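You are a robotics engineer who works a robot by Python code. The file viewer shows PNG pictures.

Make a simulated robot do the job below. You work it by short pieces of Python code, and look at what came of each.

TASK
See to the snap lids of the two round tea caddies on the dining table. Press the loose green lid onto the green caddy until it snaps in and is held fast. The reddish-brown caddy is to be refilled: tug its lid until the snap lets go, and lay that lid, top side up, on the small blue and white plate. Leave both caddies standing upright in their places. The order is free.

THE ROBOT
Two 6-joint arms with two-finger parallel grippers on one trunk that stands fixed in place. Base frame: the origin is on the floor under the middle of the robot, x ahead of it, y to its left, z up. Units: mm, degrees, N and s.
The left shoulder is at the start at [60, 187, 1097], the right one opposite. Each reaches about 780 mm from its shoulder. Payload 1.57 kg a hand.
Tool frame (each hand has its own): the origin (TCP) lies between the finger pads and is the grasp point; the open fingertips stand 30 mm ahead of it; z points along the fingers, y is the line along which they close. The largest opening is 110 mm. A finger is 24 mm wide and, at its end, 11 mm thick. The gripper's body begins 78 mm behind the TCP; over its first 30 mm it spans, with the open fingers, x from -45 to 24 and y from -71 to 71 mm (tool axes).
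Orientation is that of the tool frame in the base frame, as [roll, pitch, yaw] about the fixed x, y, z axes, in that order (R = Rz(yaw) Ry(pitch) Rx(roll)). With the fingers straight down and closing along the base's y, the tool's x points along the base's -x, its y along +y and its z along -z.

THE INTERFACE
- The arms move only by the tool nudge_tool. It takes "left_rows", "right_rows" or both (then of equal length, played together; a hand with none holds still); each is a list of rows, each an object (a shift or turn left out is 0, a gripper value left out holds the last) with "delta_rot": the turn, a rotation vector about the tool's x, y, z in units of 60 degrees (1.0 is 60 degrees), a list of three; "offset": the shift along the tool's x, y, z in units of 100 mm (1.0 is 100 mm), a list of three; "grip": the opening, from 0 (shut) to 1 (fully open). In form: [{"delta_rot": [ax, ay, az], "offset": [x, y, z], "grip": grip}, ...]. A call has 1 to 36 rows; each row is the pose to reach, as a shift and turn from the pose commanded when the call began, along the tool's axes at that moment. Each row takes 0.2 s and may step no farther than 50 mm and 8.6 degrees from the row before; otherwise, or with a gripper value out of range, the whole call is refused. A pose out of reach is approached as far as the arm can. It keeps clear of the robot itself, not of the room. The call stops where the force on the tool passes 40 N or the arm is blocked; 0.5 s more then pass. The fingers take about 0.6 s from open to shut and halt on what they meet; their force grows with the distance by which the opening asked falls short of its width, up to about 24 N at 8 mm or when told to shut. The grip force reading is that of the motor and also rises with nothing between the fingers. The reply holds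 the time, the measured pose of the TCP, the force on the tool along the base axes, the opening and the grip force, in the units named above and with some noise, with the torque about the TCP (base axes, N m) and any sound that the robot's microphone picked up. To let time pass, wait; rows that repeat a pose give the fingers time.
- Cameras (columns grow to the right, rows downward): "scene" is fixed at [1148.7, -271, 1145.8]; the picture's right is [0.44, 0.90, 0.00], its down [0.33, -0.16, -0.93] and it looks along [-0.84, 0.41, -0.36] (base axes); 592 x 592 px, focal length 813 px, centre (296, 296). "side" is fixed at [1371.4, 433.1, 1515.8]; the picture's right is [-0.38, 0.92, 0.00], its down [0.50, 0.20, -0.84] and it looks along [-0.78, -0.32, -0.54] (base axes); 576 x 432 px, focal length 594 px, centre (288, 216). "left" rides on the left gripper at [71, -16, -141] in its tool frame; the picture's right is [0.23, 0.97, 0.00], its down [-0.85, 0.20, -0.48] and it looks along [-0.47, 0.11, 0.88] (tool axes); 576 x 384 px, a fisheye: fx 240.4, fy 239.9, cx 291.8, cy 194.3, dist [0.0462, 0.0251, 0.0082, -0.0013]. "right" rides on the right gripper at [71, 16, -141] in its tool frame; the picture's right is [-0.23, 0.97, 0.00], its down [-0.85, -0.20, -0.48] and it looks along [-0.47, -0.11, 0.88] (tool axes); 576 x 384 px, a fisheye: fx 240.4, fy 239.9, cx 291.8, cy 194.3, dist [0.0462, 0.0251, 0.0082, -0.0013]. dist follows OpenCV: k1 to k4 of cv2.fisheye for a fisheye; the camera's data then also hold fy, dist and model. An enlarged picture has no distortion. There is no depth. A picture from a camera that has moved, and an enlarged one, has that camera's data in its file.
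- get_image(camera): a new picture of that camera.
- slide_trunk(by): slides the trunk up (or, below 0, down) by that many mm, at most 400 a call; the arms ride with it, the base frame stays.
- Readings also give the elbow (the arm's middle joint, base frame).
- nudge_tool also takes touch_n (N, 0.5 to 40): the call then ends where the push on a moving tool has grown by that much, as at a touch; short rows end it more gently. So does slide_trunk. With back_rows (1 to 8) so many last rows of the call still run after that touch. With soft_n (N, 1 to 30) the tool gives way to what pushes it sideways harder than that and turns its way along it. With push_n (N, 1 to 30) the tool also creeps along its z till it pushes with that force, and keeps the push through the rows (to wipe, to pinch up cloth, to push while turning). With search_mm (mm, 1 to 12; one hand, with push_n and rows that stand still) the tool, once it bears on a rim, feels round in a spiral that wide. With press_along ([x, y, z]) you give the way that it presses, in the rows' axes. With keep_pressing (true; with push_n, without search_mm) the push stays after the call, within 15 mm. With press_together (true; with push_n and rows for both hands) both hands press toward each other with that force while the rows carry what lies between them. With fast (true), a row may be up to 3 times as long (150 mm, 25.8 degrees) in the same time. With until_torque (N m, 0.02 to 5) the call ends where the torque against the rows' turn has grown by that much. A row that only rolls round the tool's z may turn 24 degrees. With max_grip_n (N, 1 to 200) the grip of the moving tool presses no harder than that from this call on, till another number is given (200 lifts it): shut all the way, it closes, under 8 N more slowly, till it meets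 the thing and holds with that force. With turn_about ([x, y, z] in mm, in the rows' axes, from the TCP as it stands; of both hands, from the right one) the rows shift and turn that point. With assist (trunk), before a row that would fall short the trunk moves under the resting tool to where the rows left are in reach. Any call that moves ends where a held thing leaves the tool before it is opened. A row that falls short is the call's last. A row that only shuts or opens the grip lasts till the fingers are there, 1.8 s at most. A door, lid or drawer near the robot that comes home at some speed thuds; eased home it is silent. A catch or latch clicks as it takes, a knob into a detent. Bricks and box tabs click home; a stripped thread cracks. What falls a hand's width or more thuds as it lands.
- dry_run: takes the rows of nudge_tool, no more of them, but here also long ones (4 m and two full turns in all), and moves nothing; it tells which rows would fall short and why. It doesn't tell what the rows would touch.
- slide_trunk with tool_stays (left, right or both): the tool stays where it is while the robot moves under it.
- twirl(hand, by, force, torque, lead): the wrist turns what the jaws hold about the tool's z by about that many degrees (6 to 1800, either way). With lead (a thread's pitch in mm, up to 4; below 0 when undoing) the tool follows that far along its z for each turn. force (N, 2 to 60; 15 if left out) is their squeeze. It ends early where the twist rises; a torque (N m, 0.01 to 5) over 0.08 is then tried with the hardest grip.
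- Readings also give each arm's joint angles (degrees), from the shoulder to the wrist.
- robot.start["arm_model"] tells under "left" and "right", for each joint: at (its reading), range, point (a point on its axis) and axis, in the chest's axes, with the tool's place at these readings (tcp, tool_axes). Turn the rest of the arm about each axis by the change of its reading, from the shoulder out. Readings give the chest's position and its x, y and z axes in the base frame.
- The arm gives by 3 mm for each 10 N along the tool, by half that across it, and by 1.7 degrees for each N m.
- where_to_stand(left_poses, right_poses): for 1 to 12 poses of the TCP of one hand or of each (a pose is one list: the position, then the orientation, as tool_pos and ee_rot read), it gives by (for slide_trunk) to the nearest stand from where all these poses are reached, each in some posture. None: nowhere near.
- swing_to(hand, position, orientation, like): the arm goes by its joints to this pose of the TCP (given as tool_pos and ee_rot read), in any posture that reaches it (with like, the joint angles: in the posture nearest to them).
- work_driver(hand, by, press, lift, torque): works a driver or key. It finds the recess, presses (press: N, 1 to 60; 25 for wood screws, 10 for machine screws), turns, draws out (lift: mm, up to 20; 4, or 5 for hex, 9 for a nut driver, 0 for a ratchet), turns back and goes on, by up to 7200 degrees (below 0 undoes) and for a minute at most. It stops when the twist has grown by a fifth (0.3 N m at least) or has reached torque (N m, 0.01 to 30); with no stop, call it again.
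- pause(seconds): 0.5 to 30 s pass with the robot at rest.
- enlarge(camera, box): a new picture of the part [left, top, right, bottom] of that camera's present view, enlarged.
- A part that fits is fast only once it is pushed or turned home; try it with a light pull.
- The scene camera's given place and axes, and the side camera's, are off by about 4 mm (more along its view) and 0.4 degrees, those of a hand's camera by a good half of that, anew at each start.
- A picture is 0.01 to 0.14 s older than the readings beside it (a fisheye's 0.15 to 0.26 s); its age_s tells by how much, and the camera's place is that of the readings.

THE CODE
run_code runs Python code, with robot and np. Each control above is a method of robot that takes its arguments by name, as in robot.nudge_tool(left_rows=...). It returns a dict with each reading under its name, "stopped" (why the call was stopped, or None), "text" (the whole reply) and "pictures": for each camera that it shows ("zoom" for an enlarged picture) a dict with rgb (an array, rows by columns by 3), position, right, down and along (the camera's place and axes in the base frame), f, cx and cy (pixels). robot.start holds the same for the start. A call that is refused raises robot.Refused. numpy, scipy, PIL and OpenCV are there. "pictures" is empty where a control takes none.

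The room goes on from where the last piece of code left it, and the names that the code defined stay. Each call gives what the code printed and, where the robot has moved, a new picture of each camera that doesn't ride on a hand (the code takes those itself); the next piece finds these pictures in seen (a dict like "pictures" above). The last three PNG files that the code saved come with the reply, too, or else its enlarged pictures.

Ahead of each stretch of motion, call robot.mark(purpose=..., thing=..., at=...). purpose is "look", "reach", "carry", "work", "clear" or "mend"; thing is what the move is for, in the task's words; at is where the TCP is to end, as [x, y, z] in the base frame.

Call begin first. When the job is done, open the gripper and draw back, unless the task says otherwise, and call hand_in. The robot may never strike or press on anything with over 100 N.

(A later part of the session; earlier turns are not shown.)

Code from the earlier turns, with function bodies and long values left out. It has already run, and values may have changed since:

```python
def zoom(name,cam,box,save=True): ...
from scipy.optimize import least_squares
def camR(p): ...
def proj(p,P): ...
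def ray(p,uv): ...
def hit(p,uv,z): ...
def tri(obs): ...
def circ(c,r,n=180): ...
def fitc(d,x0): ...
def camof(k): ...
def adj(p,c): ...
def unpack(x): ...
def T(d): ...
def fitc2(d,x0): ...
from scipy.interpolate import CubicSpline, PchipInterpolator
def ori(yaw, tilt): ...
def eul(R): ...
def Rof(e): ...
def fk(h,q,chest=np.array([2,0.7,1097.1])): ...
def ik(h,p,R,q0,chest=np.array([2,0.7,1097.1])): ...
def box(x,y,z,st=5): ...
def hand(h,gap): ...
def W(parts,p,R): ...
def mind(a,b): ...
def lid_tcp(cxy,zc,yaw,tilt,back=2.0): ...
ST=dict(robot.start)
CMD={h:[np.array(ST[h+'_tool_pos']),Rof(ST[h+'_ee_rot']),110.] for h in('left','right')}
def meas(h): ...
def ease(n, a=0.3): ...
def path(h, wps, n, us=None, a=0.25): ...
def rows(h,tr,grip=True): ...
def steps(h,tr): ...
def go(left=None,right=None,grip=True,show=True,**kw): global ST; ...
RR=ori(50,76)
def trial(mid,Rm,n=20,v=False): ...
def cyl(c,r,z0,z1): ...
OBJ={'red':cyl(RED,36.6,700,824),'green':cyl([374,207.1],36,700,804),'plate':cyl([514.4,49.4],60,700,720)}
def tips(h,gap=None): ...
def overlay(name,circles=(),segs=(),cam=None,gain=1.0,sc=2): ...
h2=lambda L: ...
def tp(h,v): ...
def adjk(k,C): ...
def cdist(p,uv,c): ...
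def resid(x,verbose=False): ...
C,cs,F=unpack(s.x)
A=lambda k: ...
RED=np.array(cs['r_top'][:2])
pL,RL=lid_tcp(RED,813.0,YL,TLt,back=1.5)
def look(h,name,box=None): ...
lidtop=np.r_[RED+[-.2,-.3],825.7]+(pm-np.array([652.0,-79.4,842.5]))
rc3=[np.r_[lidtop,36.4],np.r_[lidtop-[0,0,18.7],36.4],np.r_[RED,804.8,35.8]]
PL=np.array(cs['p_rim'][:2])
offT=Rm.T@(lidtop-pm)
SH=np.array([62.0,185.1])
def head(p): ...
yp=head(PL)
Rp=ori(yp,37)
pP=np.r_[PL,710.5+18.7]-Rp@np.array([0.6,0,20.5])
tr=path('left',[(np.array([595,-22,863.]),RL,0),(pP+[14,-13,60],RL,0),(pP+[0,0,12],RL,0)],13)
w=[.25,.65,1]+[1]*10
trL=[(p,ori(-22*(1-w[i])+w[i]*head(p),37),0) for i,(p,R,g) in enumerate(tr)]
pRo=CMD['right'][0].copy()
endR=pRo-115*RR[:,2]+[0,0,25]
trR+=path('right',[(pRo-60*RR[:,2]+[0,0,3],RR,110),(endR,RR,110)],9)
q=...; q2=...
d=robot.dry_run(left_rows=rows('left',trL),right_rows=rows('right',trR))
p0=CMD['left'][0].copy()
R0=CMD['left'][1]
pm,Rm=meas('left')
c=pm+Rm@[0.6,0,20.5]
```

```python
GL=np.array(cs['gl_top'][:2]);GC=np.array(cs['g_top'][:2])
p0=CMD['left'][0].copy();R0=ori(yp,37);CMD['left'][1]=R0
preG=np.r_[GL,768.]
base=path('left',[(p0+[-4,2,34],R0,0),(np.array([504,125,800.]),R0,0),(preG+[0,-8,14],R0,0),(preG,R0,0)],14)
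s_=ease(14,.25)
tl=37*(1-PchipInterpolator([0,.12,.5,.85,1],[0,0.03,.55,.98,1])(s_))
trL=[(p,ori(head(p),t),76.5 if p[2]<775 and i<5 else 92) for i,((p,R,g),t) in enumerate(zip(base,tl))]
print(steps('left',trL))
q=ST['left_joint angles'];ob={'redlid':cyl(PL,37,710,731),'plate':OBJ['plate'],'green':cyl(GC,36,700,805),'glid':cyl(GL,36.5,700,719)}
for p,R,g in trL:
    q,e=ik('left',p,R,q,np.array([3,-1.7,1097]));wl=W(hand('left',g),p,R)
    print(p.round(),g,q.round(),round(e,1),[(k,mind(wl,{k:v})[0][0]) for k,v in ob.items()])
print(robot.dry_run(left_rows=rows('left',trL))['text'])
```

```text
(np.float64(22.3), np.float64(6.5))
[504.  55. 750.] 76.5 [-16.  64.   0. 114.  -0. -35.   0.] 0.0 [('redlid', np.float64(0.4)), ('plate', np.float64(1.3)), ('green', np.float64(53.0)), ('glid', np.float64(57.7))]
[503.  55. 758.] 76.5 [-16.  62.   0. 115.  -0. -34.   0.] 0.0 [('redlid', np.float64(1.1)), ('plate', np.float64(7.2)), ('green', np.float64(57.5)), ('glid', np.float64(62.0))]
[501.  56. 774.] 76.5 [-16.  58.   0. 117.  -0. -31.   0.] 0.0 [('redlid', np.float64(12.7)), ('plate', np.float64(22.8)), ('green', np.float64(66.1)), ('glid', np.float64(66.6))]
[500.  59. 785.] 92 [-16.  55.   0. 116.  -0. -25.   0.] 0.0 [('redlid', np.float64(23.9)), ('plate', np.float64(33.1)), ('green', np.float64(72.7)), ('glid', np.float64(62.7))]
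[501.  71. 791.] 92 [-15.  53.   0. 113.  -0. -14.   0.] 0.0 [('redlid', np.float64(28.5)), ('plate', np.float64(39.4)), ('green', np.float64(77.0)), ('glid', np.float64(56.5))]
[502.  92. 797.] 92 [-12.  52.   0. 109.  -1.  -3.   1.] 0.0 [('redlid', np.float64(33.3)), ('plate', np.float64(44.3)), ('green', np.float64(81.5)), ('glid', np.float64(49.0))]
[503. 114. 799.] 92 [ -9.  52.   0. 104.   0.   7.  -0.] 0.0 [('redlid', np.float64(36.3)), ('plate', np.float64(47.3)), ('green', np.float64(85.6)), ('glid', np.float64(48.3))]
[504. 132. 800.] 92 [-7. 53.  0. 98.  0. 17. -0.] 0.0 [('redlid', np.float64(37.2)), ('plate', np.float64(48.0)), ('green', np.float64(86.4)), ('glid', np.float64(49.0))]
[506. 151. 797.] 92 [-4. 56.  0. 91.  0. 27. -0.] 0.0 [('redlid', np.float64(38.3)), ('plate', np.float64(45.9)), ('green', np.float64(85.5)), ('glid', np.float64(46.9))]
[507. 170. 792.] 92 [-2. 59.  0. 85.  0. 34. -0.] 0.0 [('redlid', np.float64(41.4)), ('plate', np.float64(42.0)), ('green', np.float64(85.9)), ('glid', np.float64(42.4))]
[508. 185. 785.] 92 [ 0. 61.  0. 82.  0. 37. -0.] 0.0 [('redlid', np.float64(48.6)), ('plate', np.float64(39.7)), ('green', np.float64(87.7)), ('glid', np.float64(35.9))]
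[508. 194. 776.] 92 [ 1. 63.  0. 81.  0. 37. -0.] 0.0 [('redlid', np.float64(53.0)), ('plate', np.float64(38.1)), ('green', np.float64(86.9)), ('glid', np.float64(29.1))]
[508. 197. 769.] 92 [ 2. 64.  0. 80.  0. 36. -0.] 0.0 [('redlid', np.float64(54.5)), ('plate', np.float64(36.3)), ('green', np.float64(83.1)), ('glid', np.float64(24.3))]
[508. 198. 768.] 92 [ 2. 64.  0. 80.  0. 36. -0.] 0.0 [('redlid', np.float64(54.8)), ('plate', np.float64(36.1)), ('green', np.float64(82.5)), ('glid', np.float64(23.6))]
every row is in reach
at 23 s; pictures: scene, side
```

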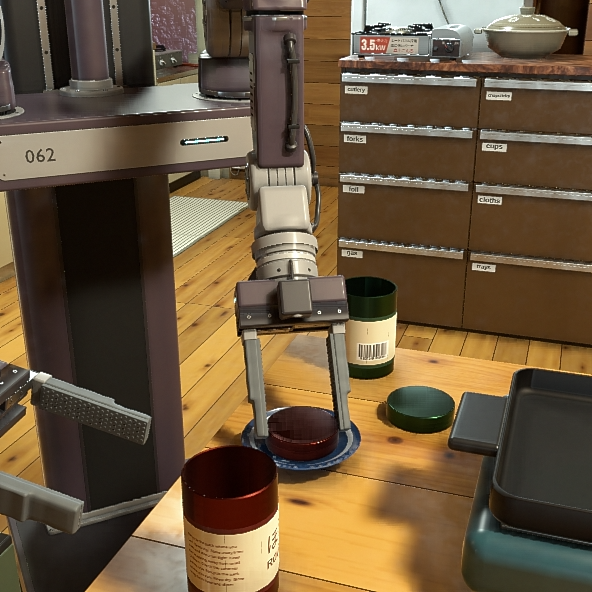

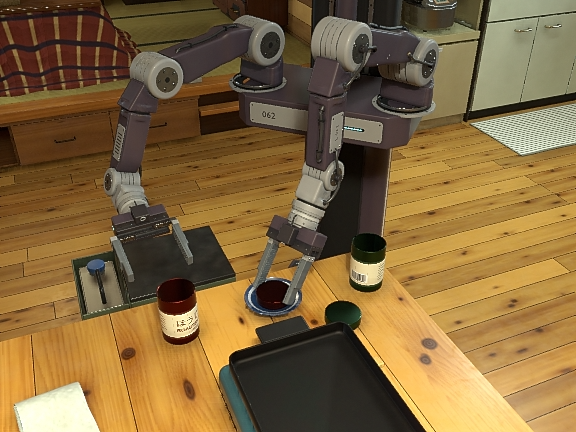

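```python
CMD['left'][0]=np.array([504.4,53.3,748.2]);p0=CMD['left'][0].copy()
robot.mark(purpose='clear',thing='lid of the reddish-brown caddy',at=(p0+[-4,2,34]).tolist())
r=go([(p0+[0,0,.6],R0,77),(p0+[0,0,1.2],R0,77),(p0+[0,0,1.8],R0,77)],show=False);print(r['left_finger_gap'],r['left_wrist_force'],r['left_tool_pos'],r['stopped'])
if r['left_finger_gap']>74.5 and not r['stopped']:
    trL=[(p+([0,-1.7,2] if i<3 else [0,0,0]),R,77 if g<80 else 92) for i,(p,R,g) in enumerate(trL)]
    robot.mark(purpose='reach',thing='green lid',at=np.r_[GL,734].tolist())
    go(trL)
    look('left','l_g2',[190,60,390,260]);look('scene','sc_g2',[360,340,480,460]);look('scene','sc_p4',[240,365,370,495])
    cc=[cs['gl_top'],cs['gl_bot']]
    for k in('l_g2','sc_g2'): overlay(k,cc,tips('left'),cam=A(k),gain=1.3)
    overlay('sc_p4',[cs['p_rim']],cam=A('sc_p4'),gain=1.3,sc=1)
```

```text
76.8 [-0.6, 0.1, 1.4] [505.0, 54.2, 750.0] None
t: 27.6
left_tool_pos: [508.5, 197.9, 769.7]
left_ee_rot: [-180.0, 0.2, -178.7]
left_wrist_force: [-0.8, 0.4, -1.3]
left_wrist_torque: [-0.01, 0.01, 0.01]
left_finger_gap: 92.1
left_grip_force: 0.1
left_joint angles: [1.5, 63.2, 0.0, 80.3, 0.3, 36.2, -0.4]
left_elbow: [330.7, 195.6, 1196.4]
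right_tool_pos: [585.1, -177.0, 798.2]
right_ee_rot: [178.7, 76.3, -131.2]
right_wrist_force: [-0.1, 0.6, -0.3]
right_wrist_torque: [0.0, -0.01, -0.04]
right_finger_gap: 109.9
right_grip_force: 0.1
right_joint angles: [24.5, 86.8, 0.0, 72.1, 99.3, 71.7, -158.3]
right_elbow: [320.3, -308.0, 1080.4]
left joints allow a turn about the tool's z of: [170.0, -170.0]
trunk travel left (down, up): [-625.0, 365.0]
chest position: [3.1, -1.3, 1097.0]
chest axes: [[1.0, 0.0, -0.0022], [0.0, 1.0, 0.0004], [0.0022, -0.0004, 1.0]]
at 28 s; pictures: scene, side, l_g2.png, sc_g2.png, sc_p4.png
```

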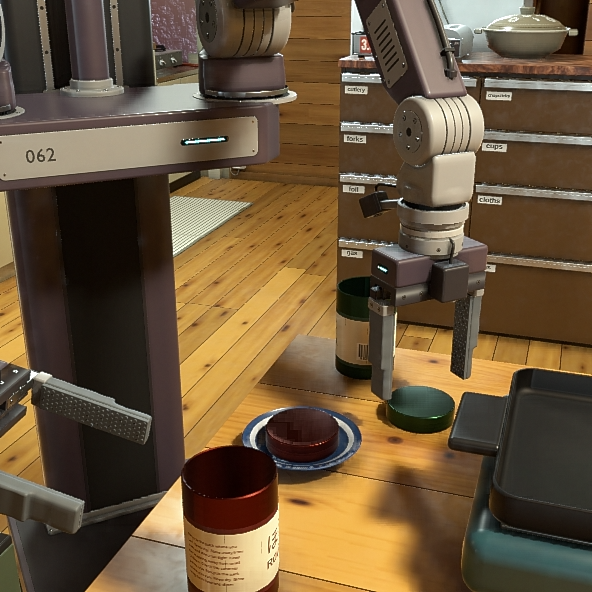

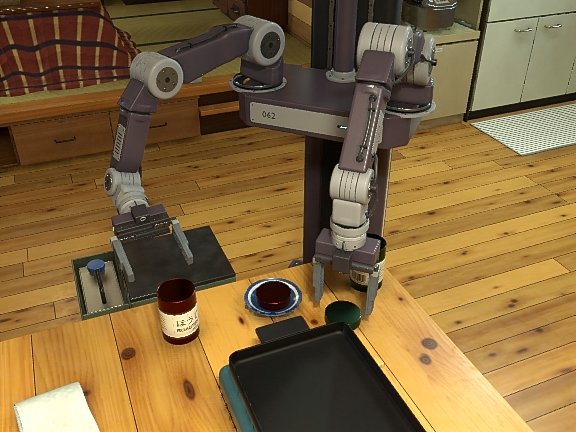

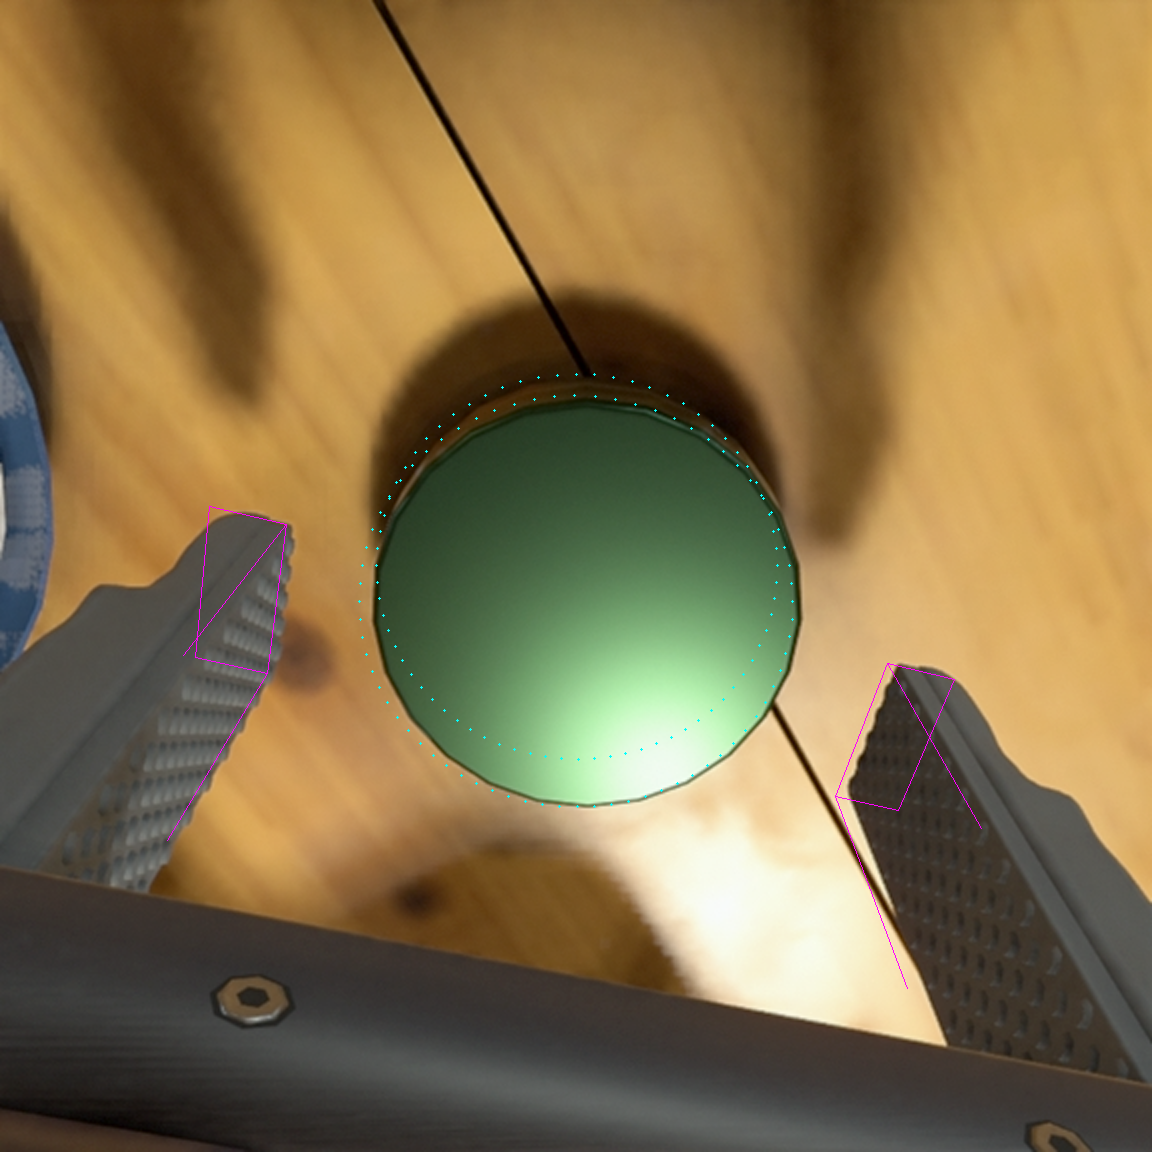

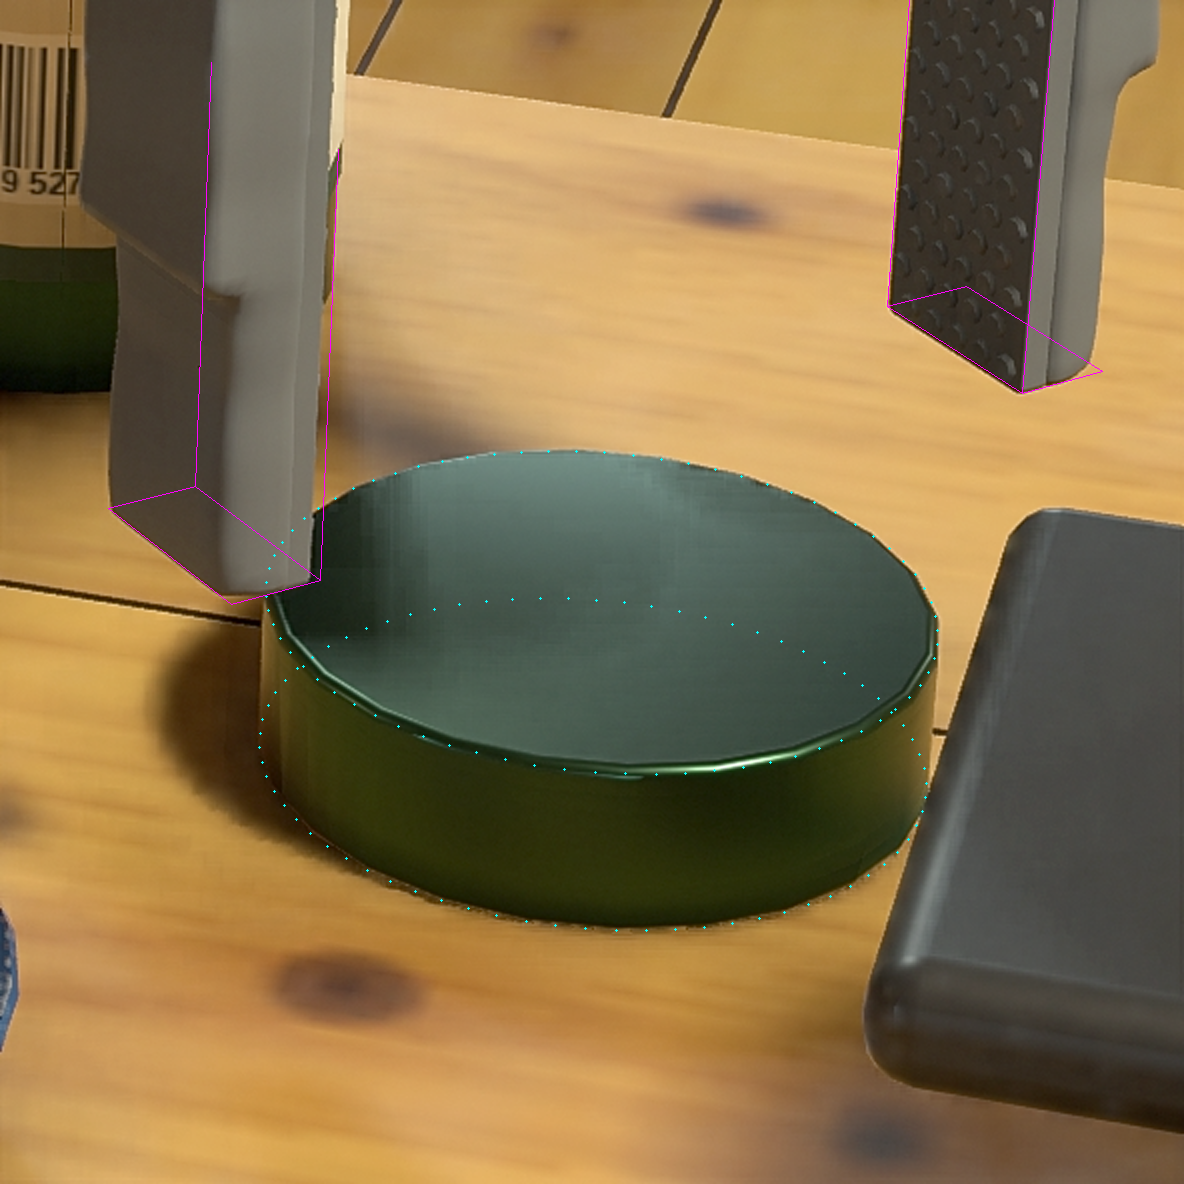

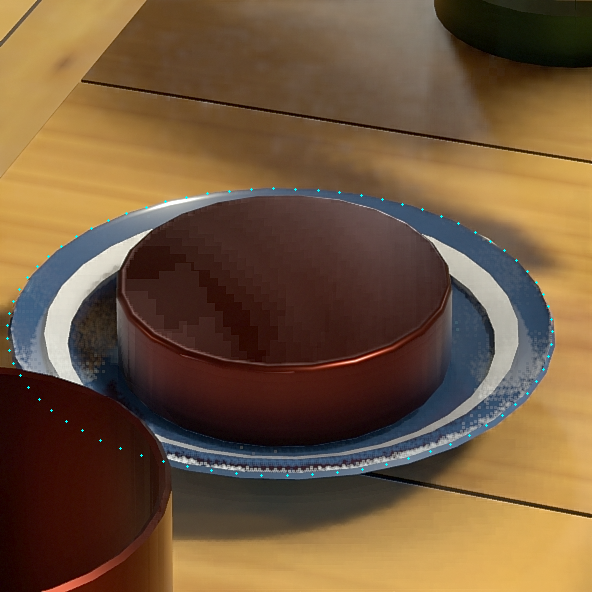

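```python
RG=CMD['left'][1];pG=np.array([508.7,198.0,732.8])
tr=[(p,R,g if i<1 else 84) for i,(p,R,g) in enumerate(path('left',[(pG,RG,92)],6))]
go(tr+[(pG,RG,76),(pG,RG,0)])
look('left','l_g3',[190,90,390,290]);look('scene','sc_g3',[360,340,480,460]);look('side','si_g3',[305,265,385,345])
for k in('l_g3','sc_g3','si_g3'): overlay(k,cc,tips('left'),cam=A(k),gain=1.3)
```

```text
t: 30.3
left_tool_pos: [509.7, 197.5, 732.8]
left_ee_rot: [179.9, -0.2, -178.3]
left_wrist_force: [-0.6, 0.7, -0.4]
left_mean force: [0.11, -0.09, 0.04]
left_wrist_torque: [0.0, 0.03, 0.01]
left_finger_gap: 70.1
left_grip_force: 23.5
left_joint angles: [1.4, 69.4, 0.0, 76.4, -0.1, 34.3, 0.3]
left_elbow: [338.3, 195.0, 1162.8]
right_tool_pos: [585.1, -177.0, 798.2]
right_ee_rot: [178.7, 76.3, -131.2]
right_wrist_force: [-0.2, -0.1, -0.2]
right_mean force: [0.15, -0.08, -0.1]
right_wrist_torque: [0.03, 0.0, -0.02]
right_finger_gap: 109.9
right_grip_force: 0.1
right_joint angles: [24.5, 86.8, 0.0, 72.1, 99.3, 71.7, -158.3]
right_elbow: [320.3, -308.0, 1080.4]
left joints allow a turn about the tool's z of: [170.0, -170.0]
trunk travel left (down, up): [-625.0, 365.0]
chest position: [3.1, -1.3, 1097.0]
chest axes: [[1.0, 0.0, -0.0022], [0.0, 1.0, 0.0004], [0.0022, -0.0004, 1.0]]
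at 30 s; pictures: scene, side, l_g3.png, sc_g3.png, si_g3.png
```

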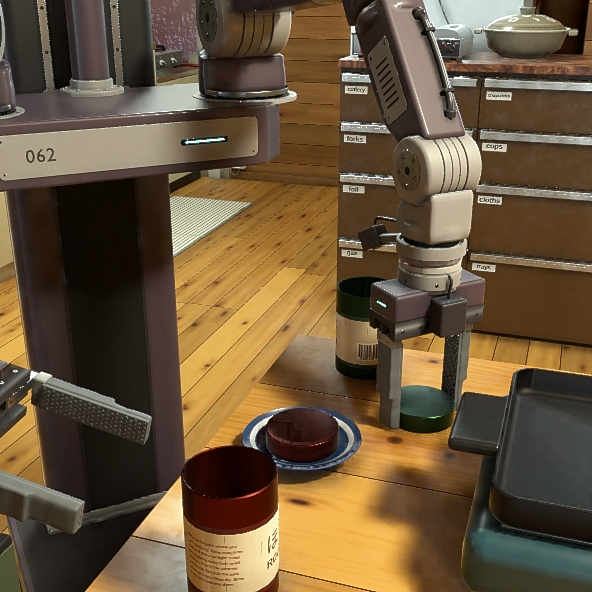

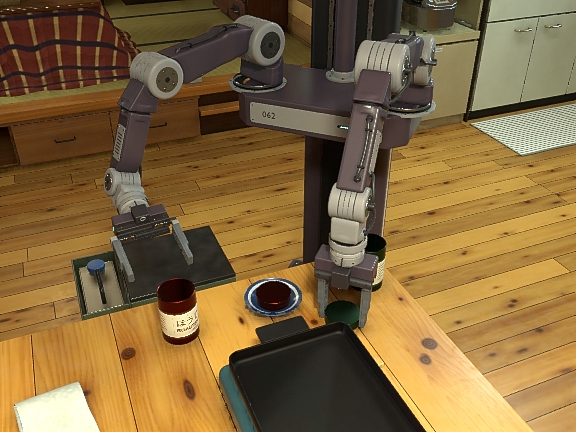

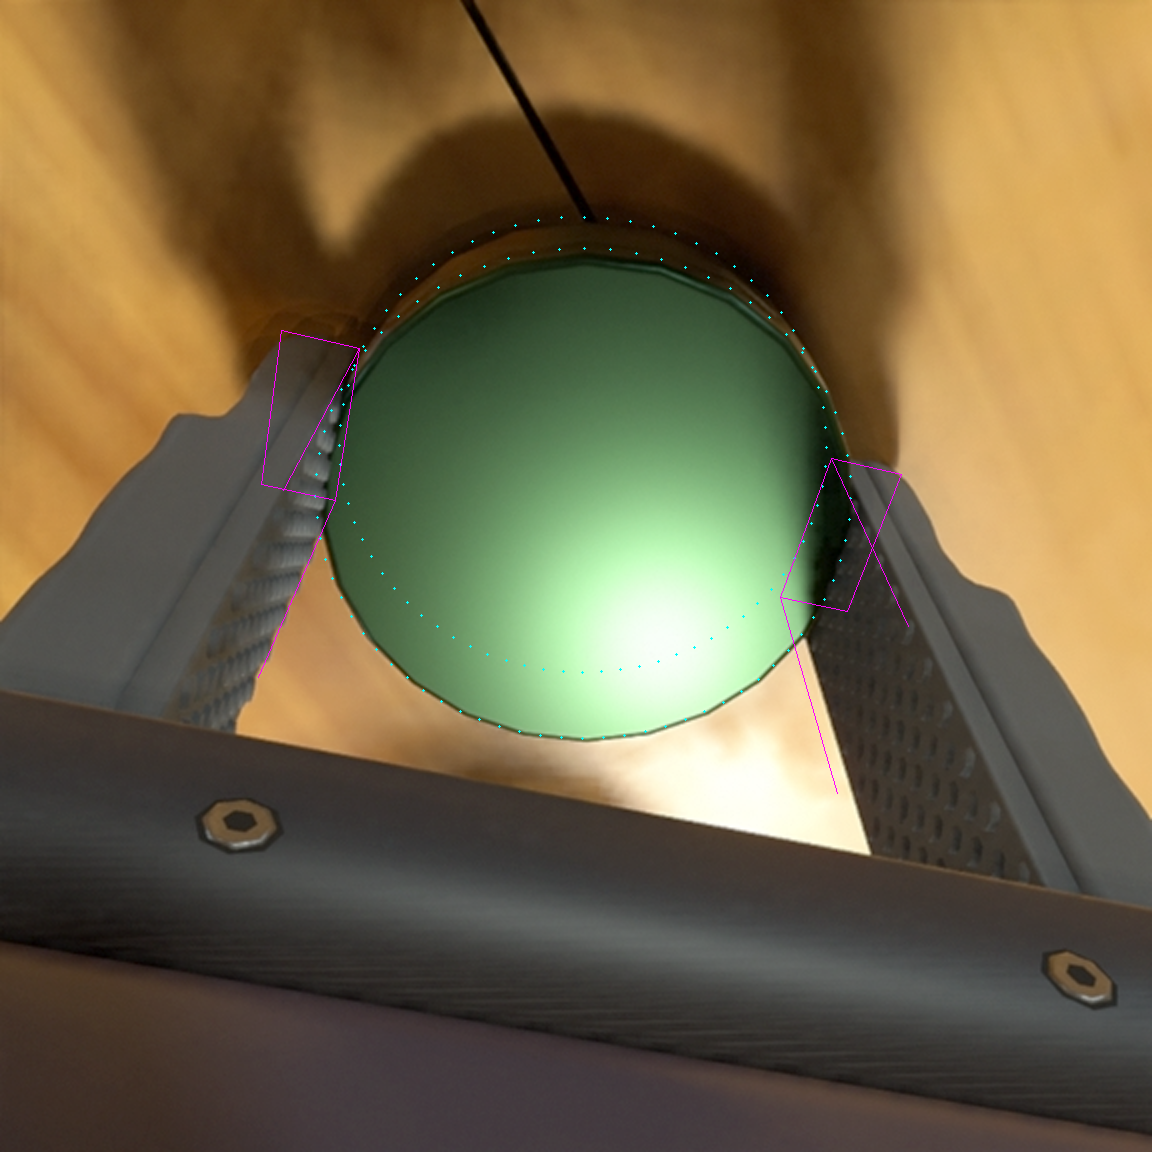

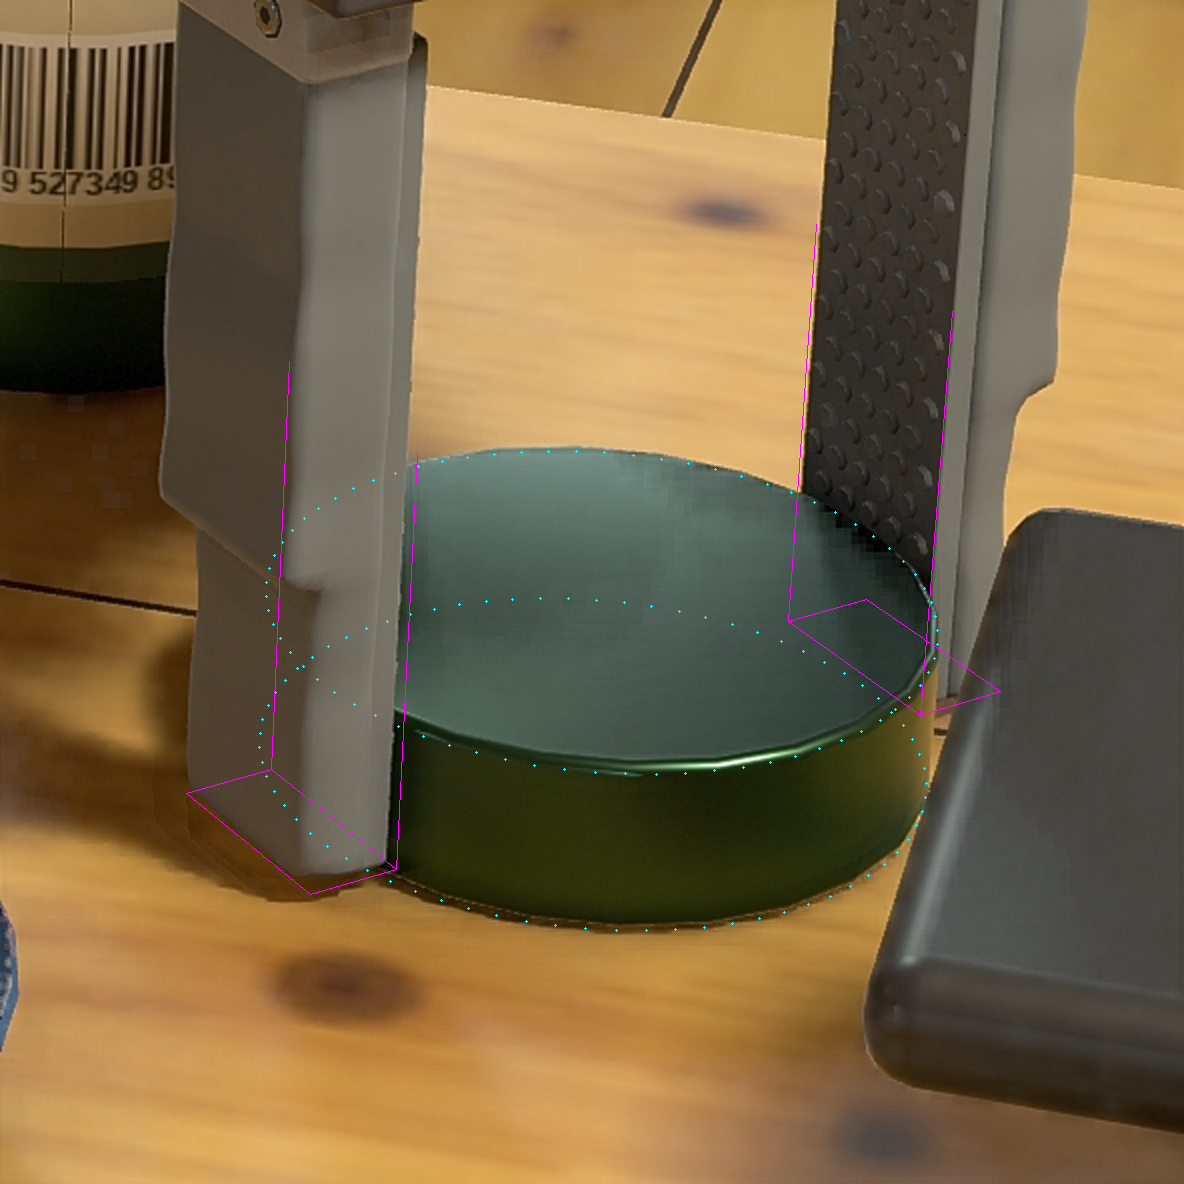

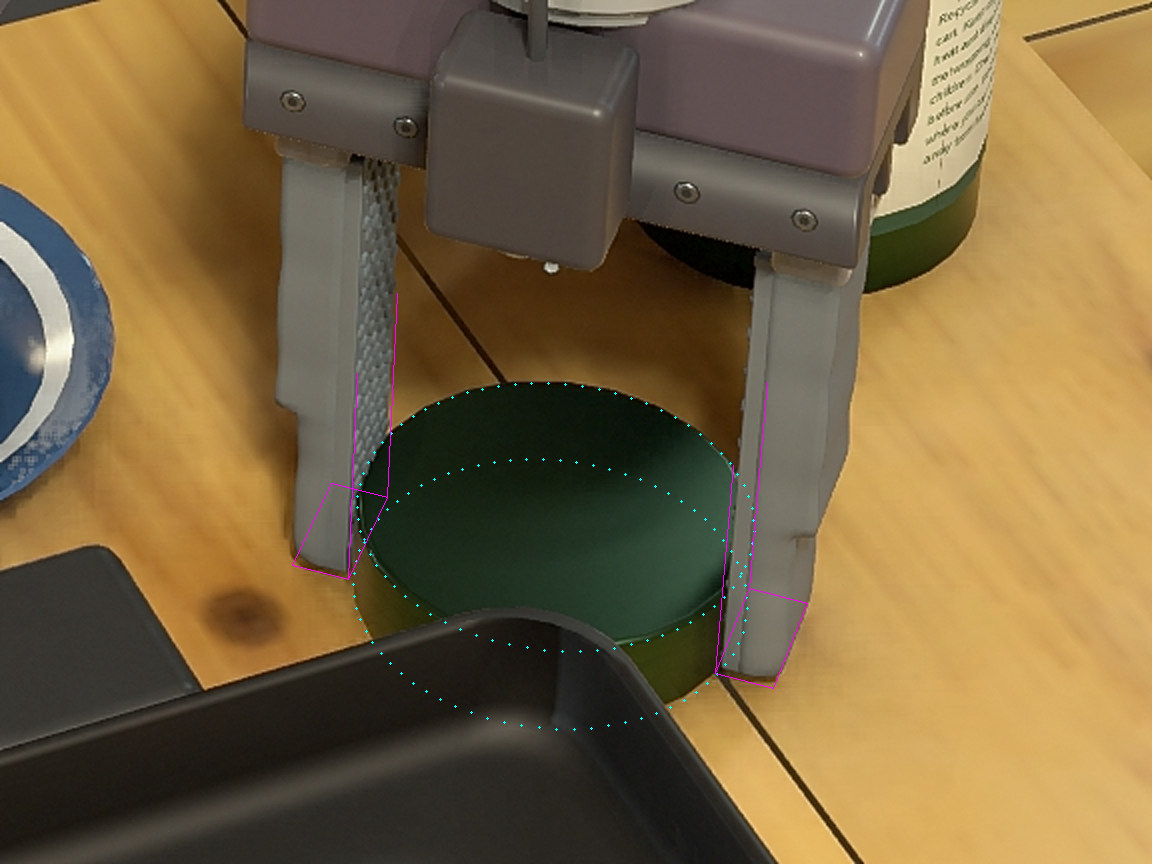

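```python
pH=np.r_[GC+[0.4,0.3],848.]
tr=path('left',[(np.array([503,198,790.]),RG,0),(np.array([470,201,848.]),RG,0),(np.array([410,205,860.]),RG,0),(pH,RG,0)],13)
for p,R,g in tr:
    c=p+[0,0,-13.5];print(p.round(),mind({'lid':cyl(c,36.4,c[2]-19,c[2]),**W(hand('left',70),p,R)},{'g':ob['green']})[0])
d=robot.dry_run(left_rows=rows('left',tr));print(d['text'])
if 'fall short' not in d['text']:
    robot.mark(purpose='carry',thing='green lid, onto the green caddy',at=(pH-[0,0,9]).tolist())
    go(tr)
    look('left','l_g4',[200,100,380,280]);look('scene','sc_g4',[317,235,417,335]);look('side','si_g4',[328,205,408,285]);
    pm,Rm=meas('left');c=pm+[-.7,.1,-13.5];print(c)
    cc=[np.r_[c,36.4],np.r_[c-[0,0,18.8],36.4],cs['g_top']]
    for k in('l_g4','sc_g4','si_g4'): overlay(k,cc,cam=A(k),gain=1.6)
```

```text
[509. 198. 735.] (np.float64(54.6), 'cam', 'g')
[508. 198. 745.] (np.float64(61.3), 'lid', 'g')
[507. 198. 765.] (np.float64(59.6), 'lid', 'g')
[504. 198. 787.] (np.float64(56.5), 'lid', 'g')
[497. 198. 810.] (np.float64(50.2), 'lid', 'g')
[486. 200. 832.] (np.float64(38.5), 'lid', 'g')
[471. 201. 847.] (np.float64(26.3), 'lid', 'g')
[452. 202. 854.] (np.float64(18.4), 'lid', 'g')
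[428. 204. 859.] (np.float64(21.3), 'lid', 'g')
[405. 205. 860.] (np.float64(22.2), 'lid', 'g')
[386. 206. 854.] (np.float64(16.3), 'lid', 'g')
[377. 207. 849.] (np.float64(11.6), 'lid', 'g')
[376. 207. 848.] (np.float64(11.2), 'lid', 'g')
every row is in reach
t: 33.4
left_tool_pos: [374.5, 205.6, 848.2]
left_ee_rot: [179.9, -0.2, -178.4]
left_wrist_force: [-1.6, 0.2, -0.3]
left_wrist_torque: [-0.01, -0.01, 0.01]
left_finger_gap: 70.1
left_grip_force: 24.0
left_joint angles: [3.5, 34.7, 0.0, 123.6, -0.1, 21.8, -1.8]
left_elbow: [251.1, 198.1, 1313.0]
right_tool_pos: [585.0, -177.0, 798.3]
right_ee_rot: [178.8, 76.3, -131.2]
right_wrist_force: [-0.6, -0.7, 0.6]
right_wrist_torque: [-0.02, -0.02, -0.03]
right_finger_gap: 109.9
right_grip_force: 0.0
right_joint angles: [24.5, 86.9, 0.0, 71.9, 99.3, 71.7, -158.2]
right_elbow: [322.8, -304.2, 1080.0]
left joints allow a turn about the tool's z of: [170.0, -170.0]
trunk travel left (down, up): [-625.0, 365.0]
chest position: [2.5, -1.3, 1097.0]
chest axes: [[1.0, 0.0, -0.0017], [0.0, 1.0, 0.0004], [0.0017, -0.0004, 1.0]]
[373.8 205.7 834.7]
at 33 s; pictures: scene, side, l_g4.png, sc_g4.png, si_g4.png
```

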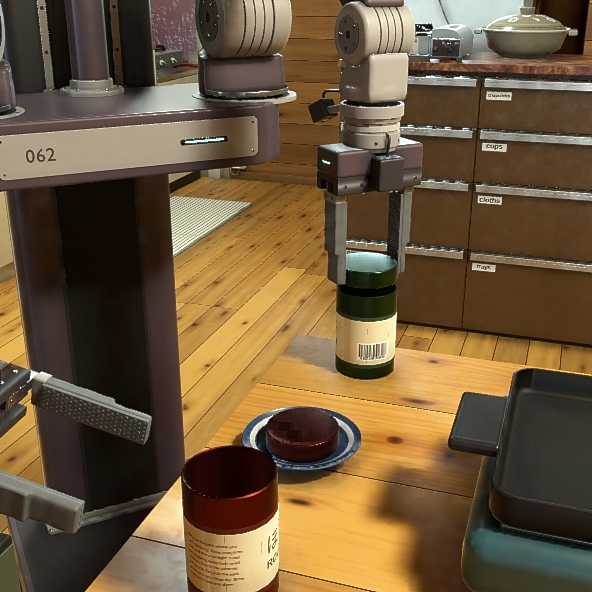

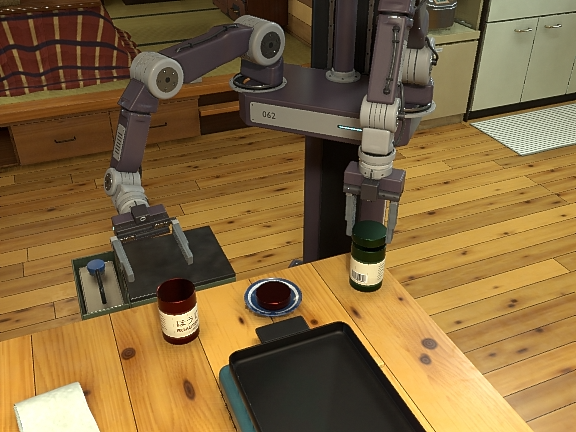

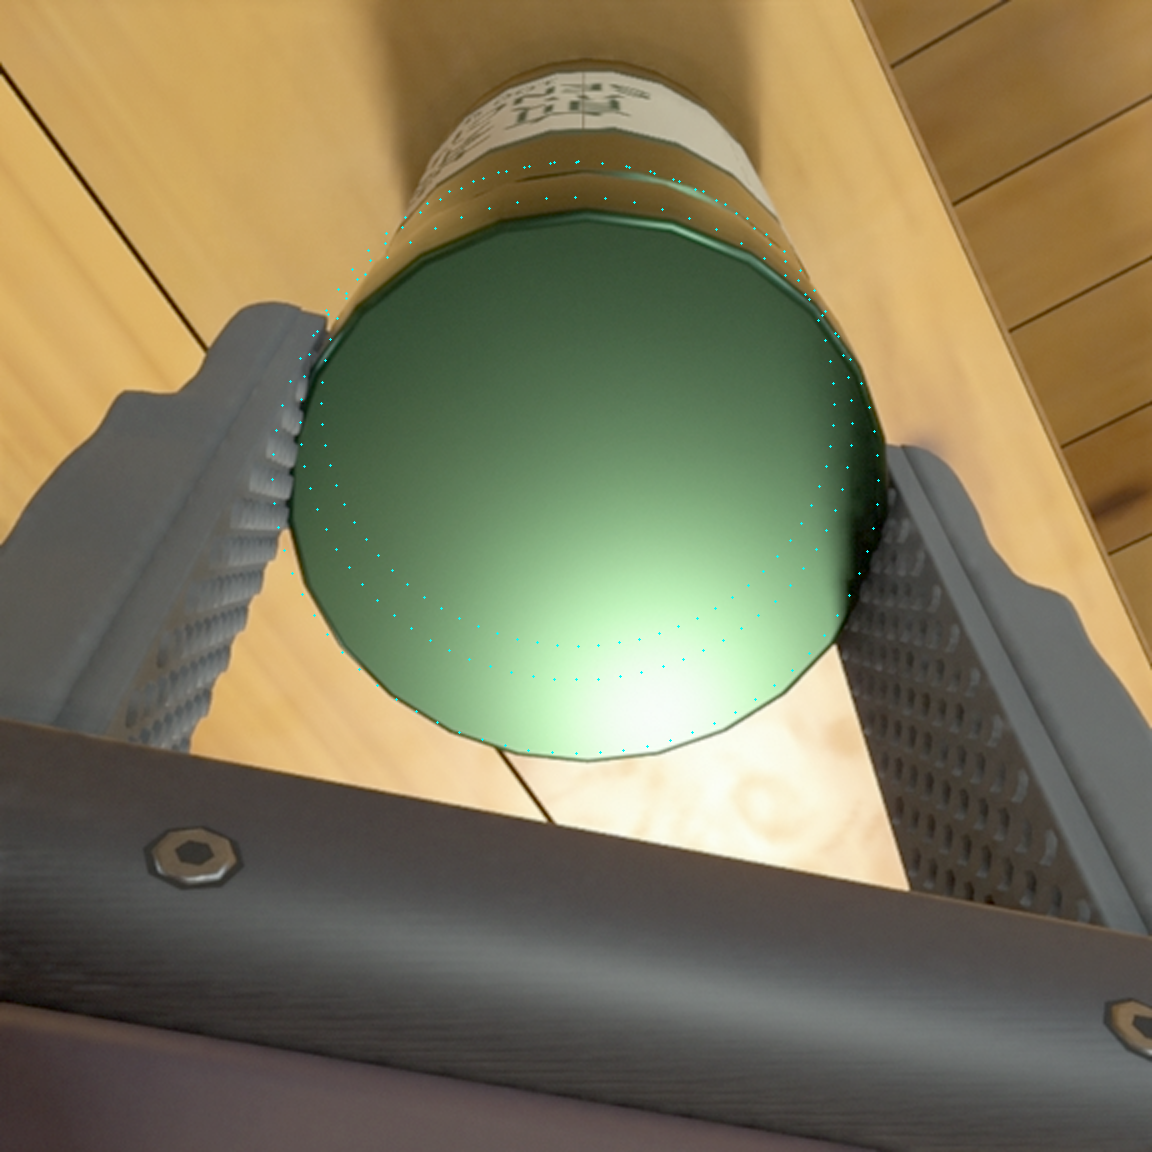

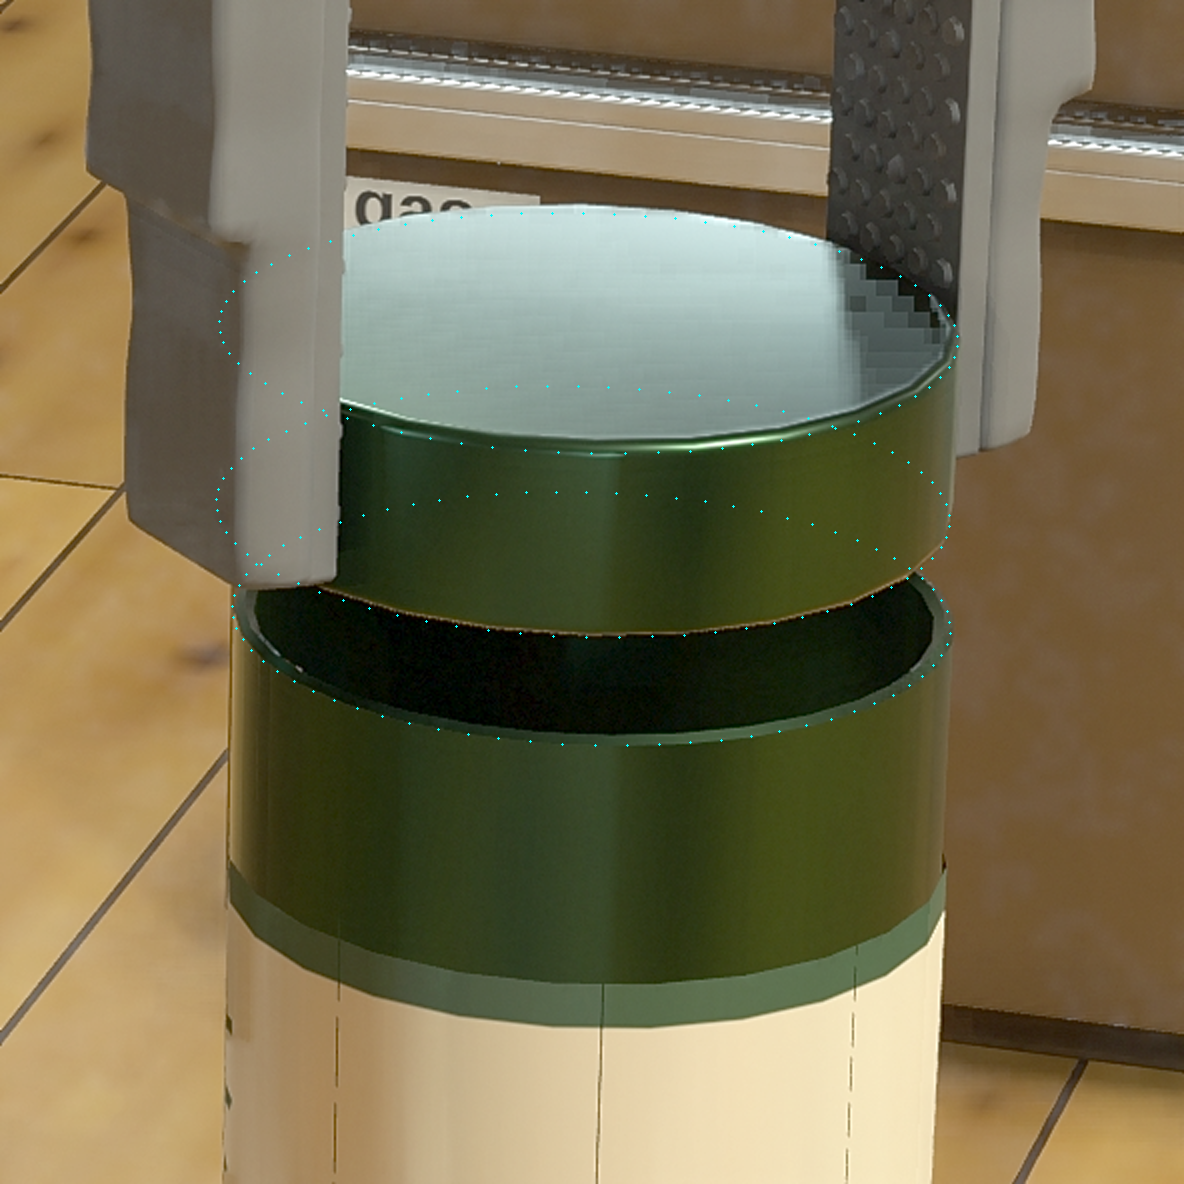

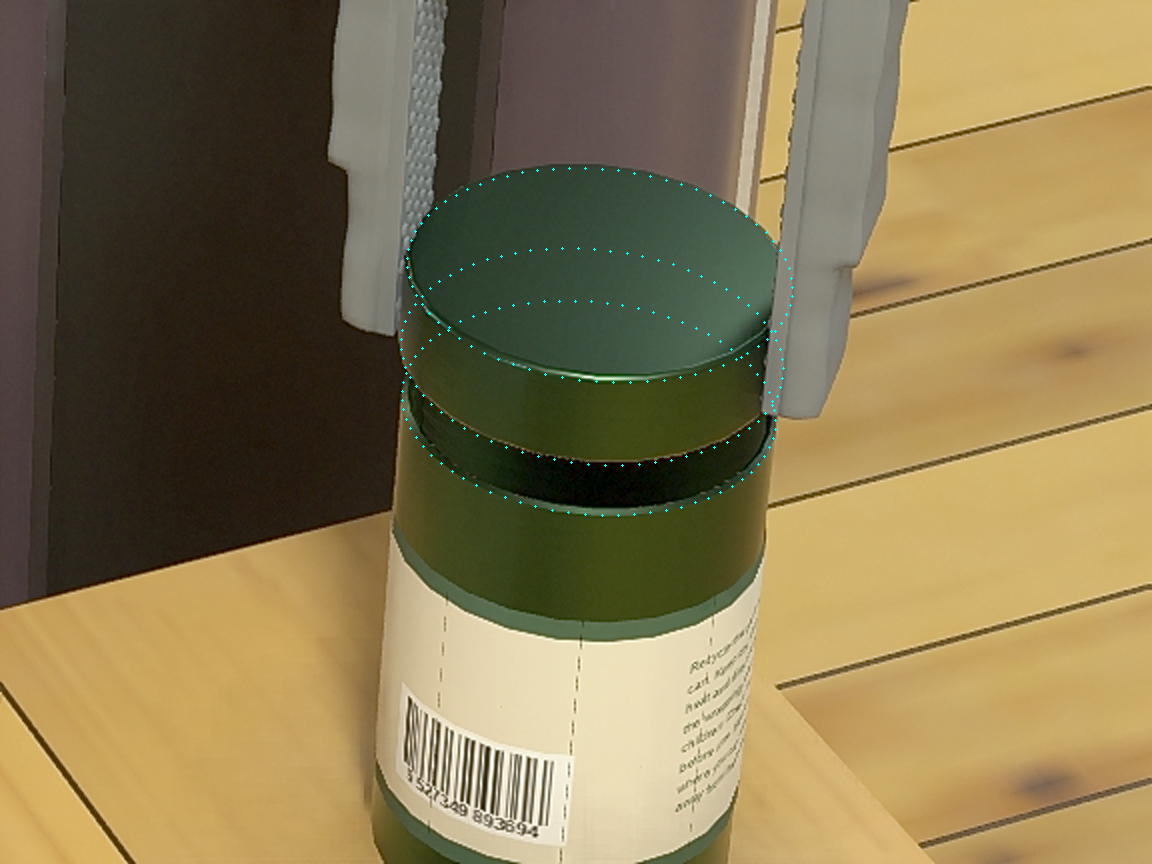

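```python
def fitrel(obs,z,r,x0):
    def f(x): return np.concatenate([cdist(A(k),uv,[x[0],x[1],z+dz,r]) for k,dz,uv in obs])
    s=least_squares(f,x0,diff_step=1e-4);return s.x.round(2),s.fun.round(1)
lid_l=[('l_g4',0,h2([(585,209),(589,761),(290,505),(888,480),(420,259),(755,257),(385,692),(785,692)]))]
cad_l=[('l_g4',0,h2([(585,171),(680,186),(520,181)])),('l_g4',700.2-804.8,h2([(590,58),(520,76),(660,78)]))]
print('hand lid',fitrel(lid_l,834.2,36.4,[374,206]));print('hand caddy',fitrel(cad_l,804.8,35.8,[374,206]))
lid_f=[('sc_g4',0,h2([(590,204),(959,340),(600,453)])),('sc_g4',-18.8,h2([(600,635),(340,590),(900,577),(952,510)])),('si_g4',0,h2([(575,164),(404,262),(600,380)])),('si_g4',-18.8,h2([(399,340),(600,462),(430,400),(750,420)]))]
cad_f=[('sc_g4',0,h2([(232,605),(950,630),(600,745),(340,703),(850,708)])),('si_g4',0,h2([(402,400),(775,420),(600,516)]))]
print('fixed lid',fitrel(lid_f,834.9,36.4,[374,206]));print('fixed caddy',fitrel(cad_f,804.8,35.7,[374,206]))
print(CMD['left'][0],meas('left')[0])
```

```text
hand lid (array([374.93, 207.58]), array([ 0.2,  0. , -0.3, -0.1, -0.1, -0. ,  0.3, -0.1]))
hand caddy (array([376.01, 208.39]), array([ 0.2,  0.2,  0.1,  0.4, -0.4, -0.5]))
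fixed lid (array([373.54, 205.51]), array([ 0.7,  0.5,  0.2,  0. , -0.8, -0.1,  0.6,  0.4,  0.4,  0. ,  0.3,
       -0.1, -0.2, -0.8]))
fixed caddy (array([375.04, 206.26]), array([ 0. ,  0.1, -0. ,  0.1, -0.4,  0. , -0. ,  0.3]))
[375.51780104 206.57038693 848.        ] [374.5 205.6 848.2]
at 33 s; pictures: none, as the robot has not moved
```

```python
p0=CMD['left'][0].copy();dxy=np.array([0.5,0.7,0])
r=go([(p0+dxy*min(1,d/5)-[0,0,d],RG,0) for d in(2.5,5,7,8.3,9.5,10.5,11.5,12.5,13.5,14.5)],touch_n=2)
look('left','l_g5',[200,100,380,280]);look('scene','sc_g5',[317,235,417,335]);look('side','si_g5',[328,205,408,285]);
for k in('l_g5','sc_g5','si_g5'): overlay(k,gain=1.6)
```

```text
t: 35.1
left_tool_pos: [376.8, 207.4, 838.8]
left_ee_rot: [179.9, -0.2, -178.4]
left_wrist_force: [0.2, 1.0, -0.4]
left_wrist_torque: [0.01, 0.03, 0.03]
left_finger_gap: 70.1
left_grip_force: 24.0
left_joint angles: [3.7, 36.5, 0.0, 123.1, -0.1, 20.6, -2.0]
left_elbow: [257.3, 197.6, 1307.5]
right_tool_pos: [585.0, -176.9, 798.1]
right_ee_rot: [178.7, 76.3, -131.2]
right_wrist_force: [0.3, 0.1, -0.1]
right_wrist_torque: [0.02, -0.02, -0.02]
right_finger_gap: 109.9
right_grip_force: 0.2
right_joint angles: [24.5, 86.9, 0.0, 71.9, 99.3, 71.7, -158.2]
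right_elbow: [319.4, -302.0, 1078.2]
left joints allow a turn about the tool's z of: [170.0, -170.0]
trunk travel left (down, up): [-625.0, 365.0]
chest position: [2.4, 0.2, 1095.7]
chest axes: [[1.0, 0.0, -0.0018], [0.0, 1.0, 0.0004], [0.0018, -0.0004, 1.0]]
stopped in row 6 (left hand): the force on the tool changed by as much as was asked; the commanded pose now lies on the row's line, as far along as the tool got
at 35 s; pictures: scene, side, l_g5.png, sc_g5.png, si_g5.png
```

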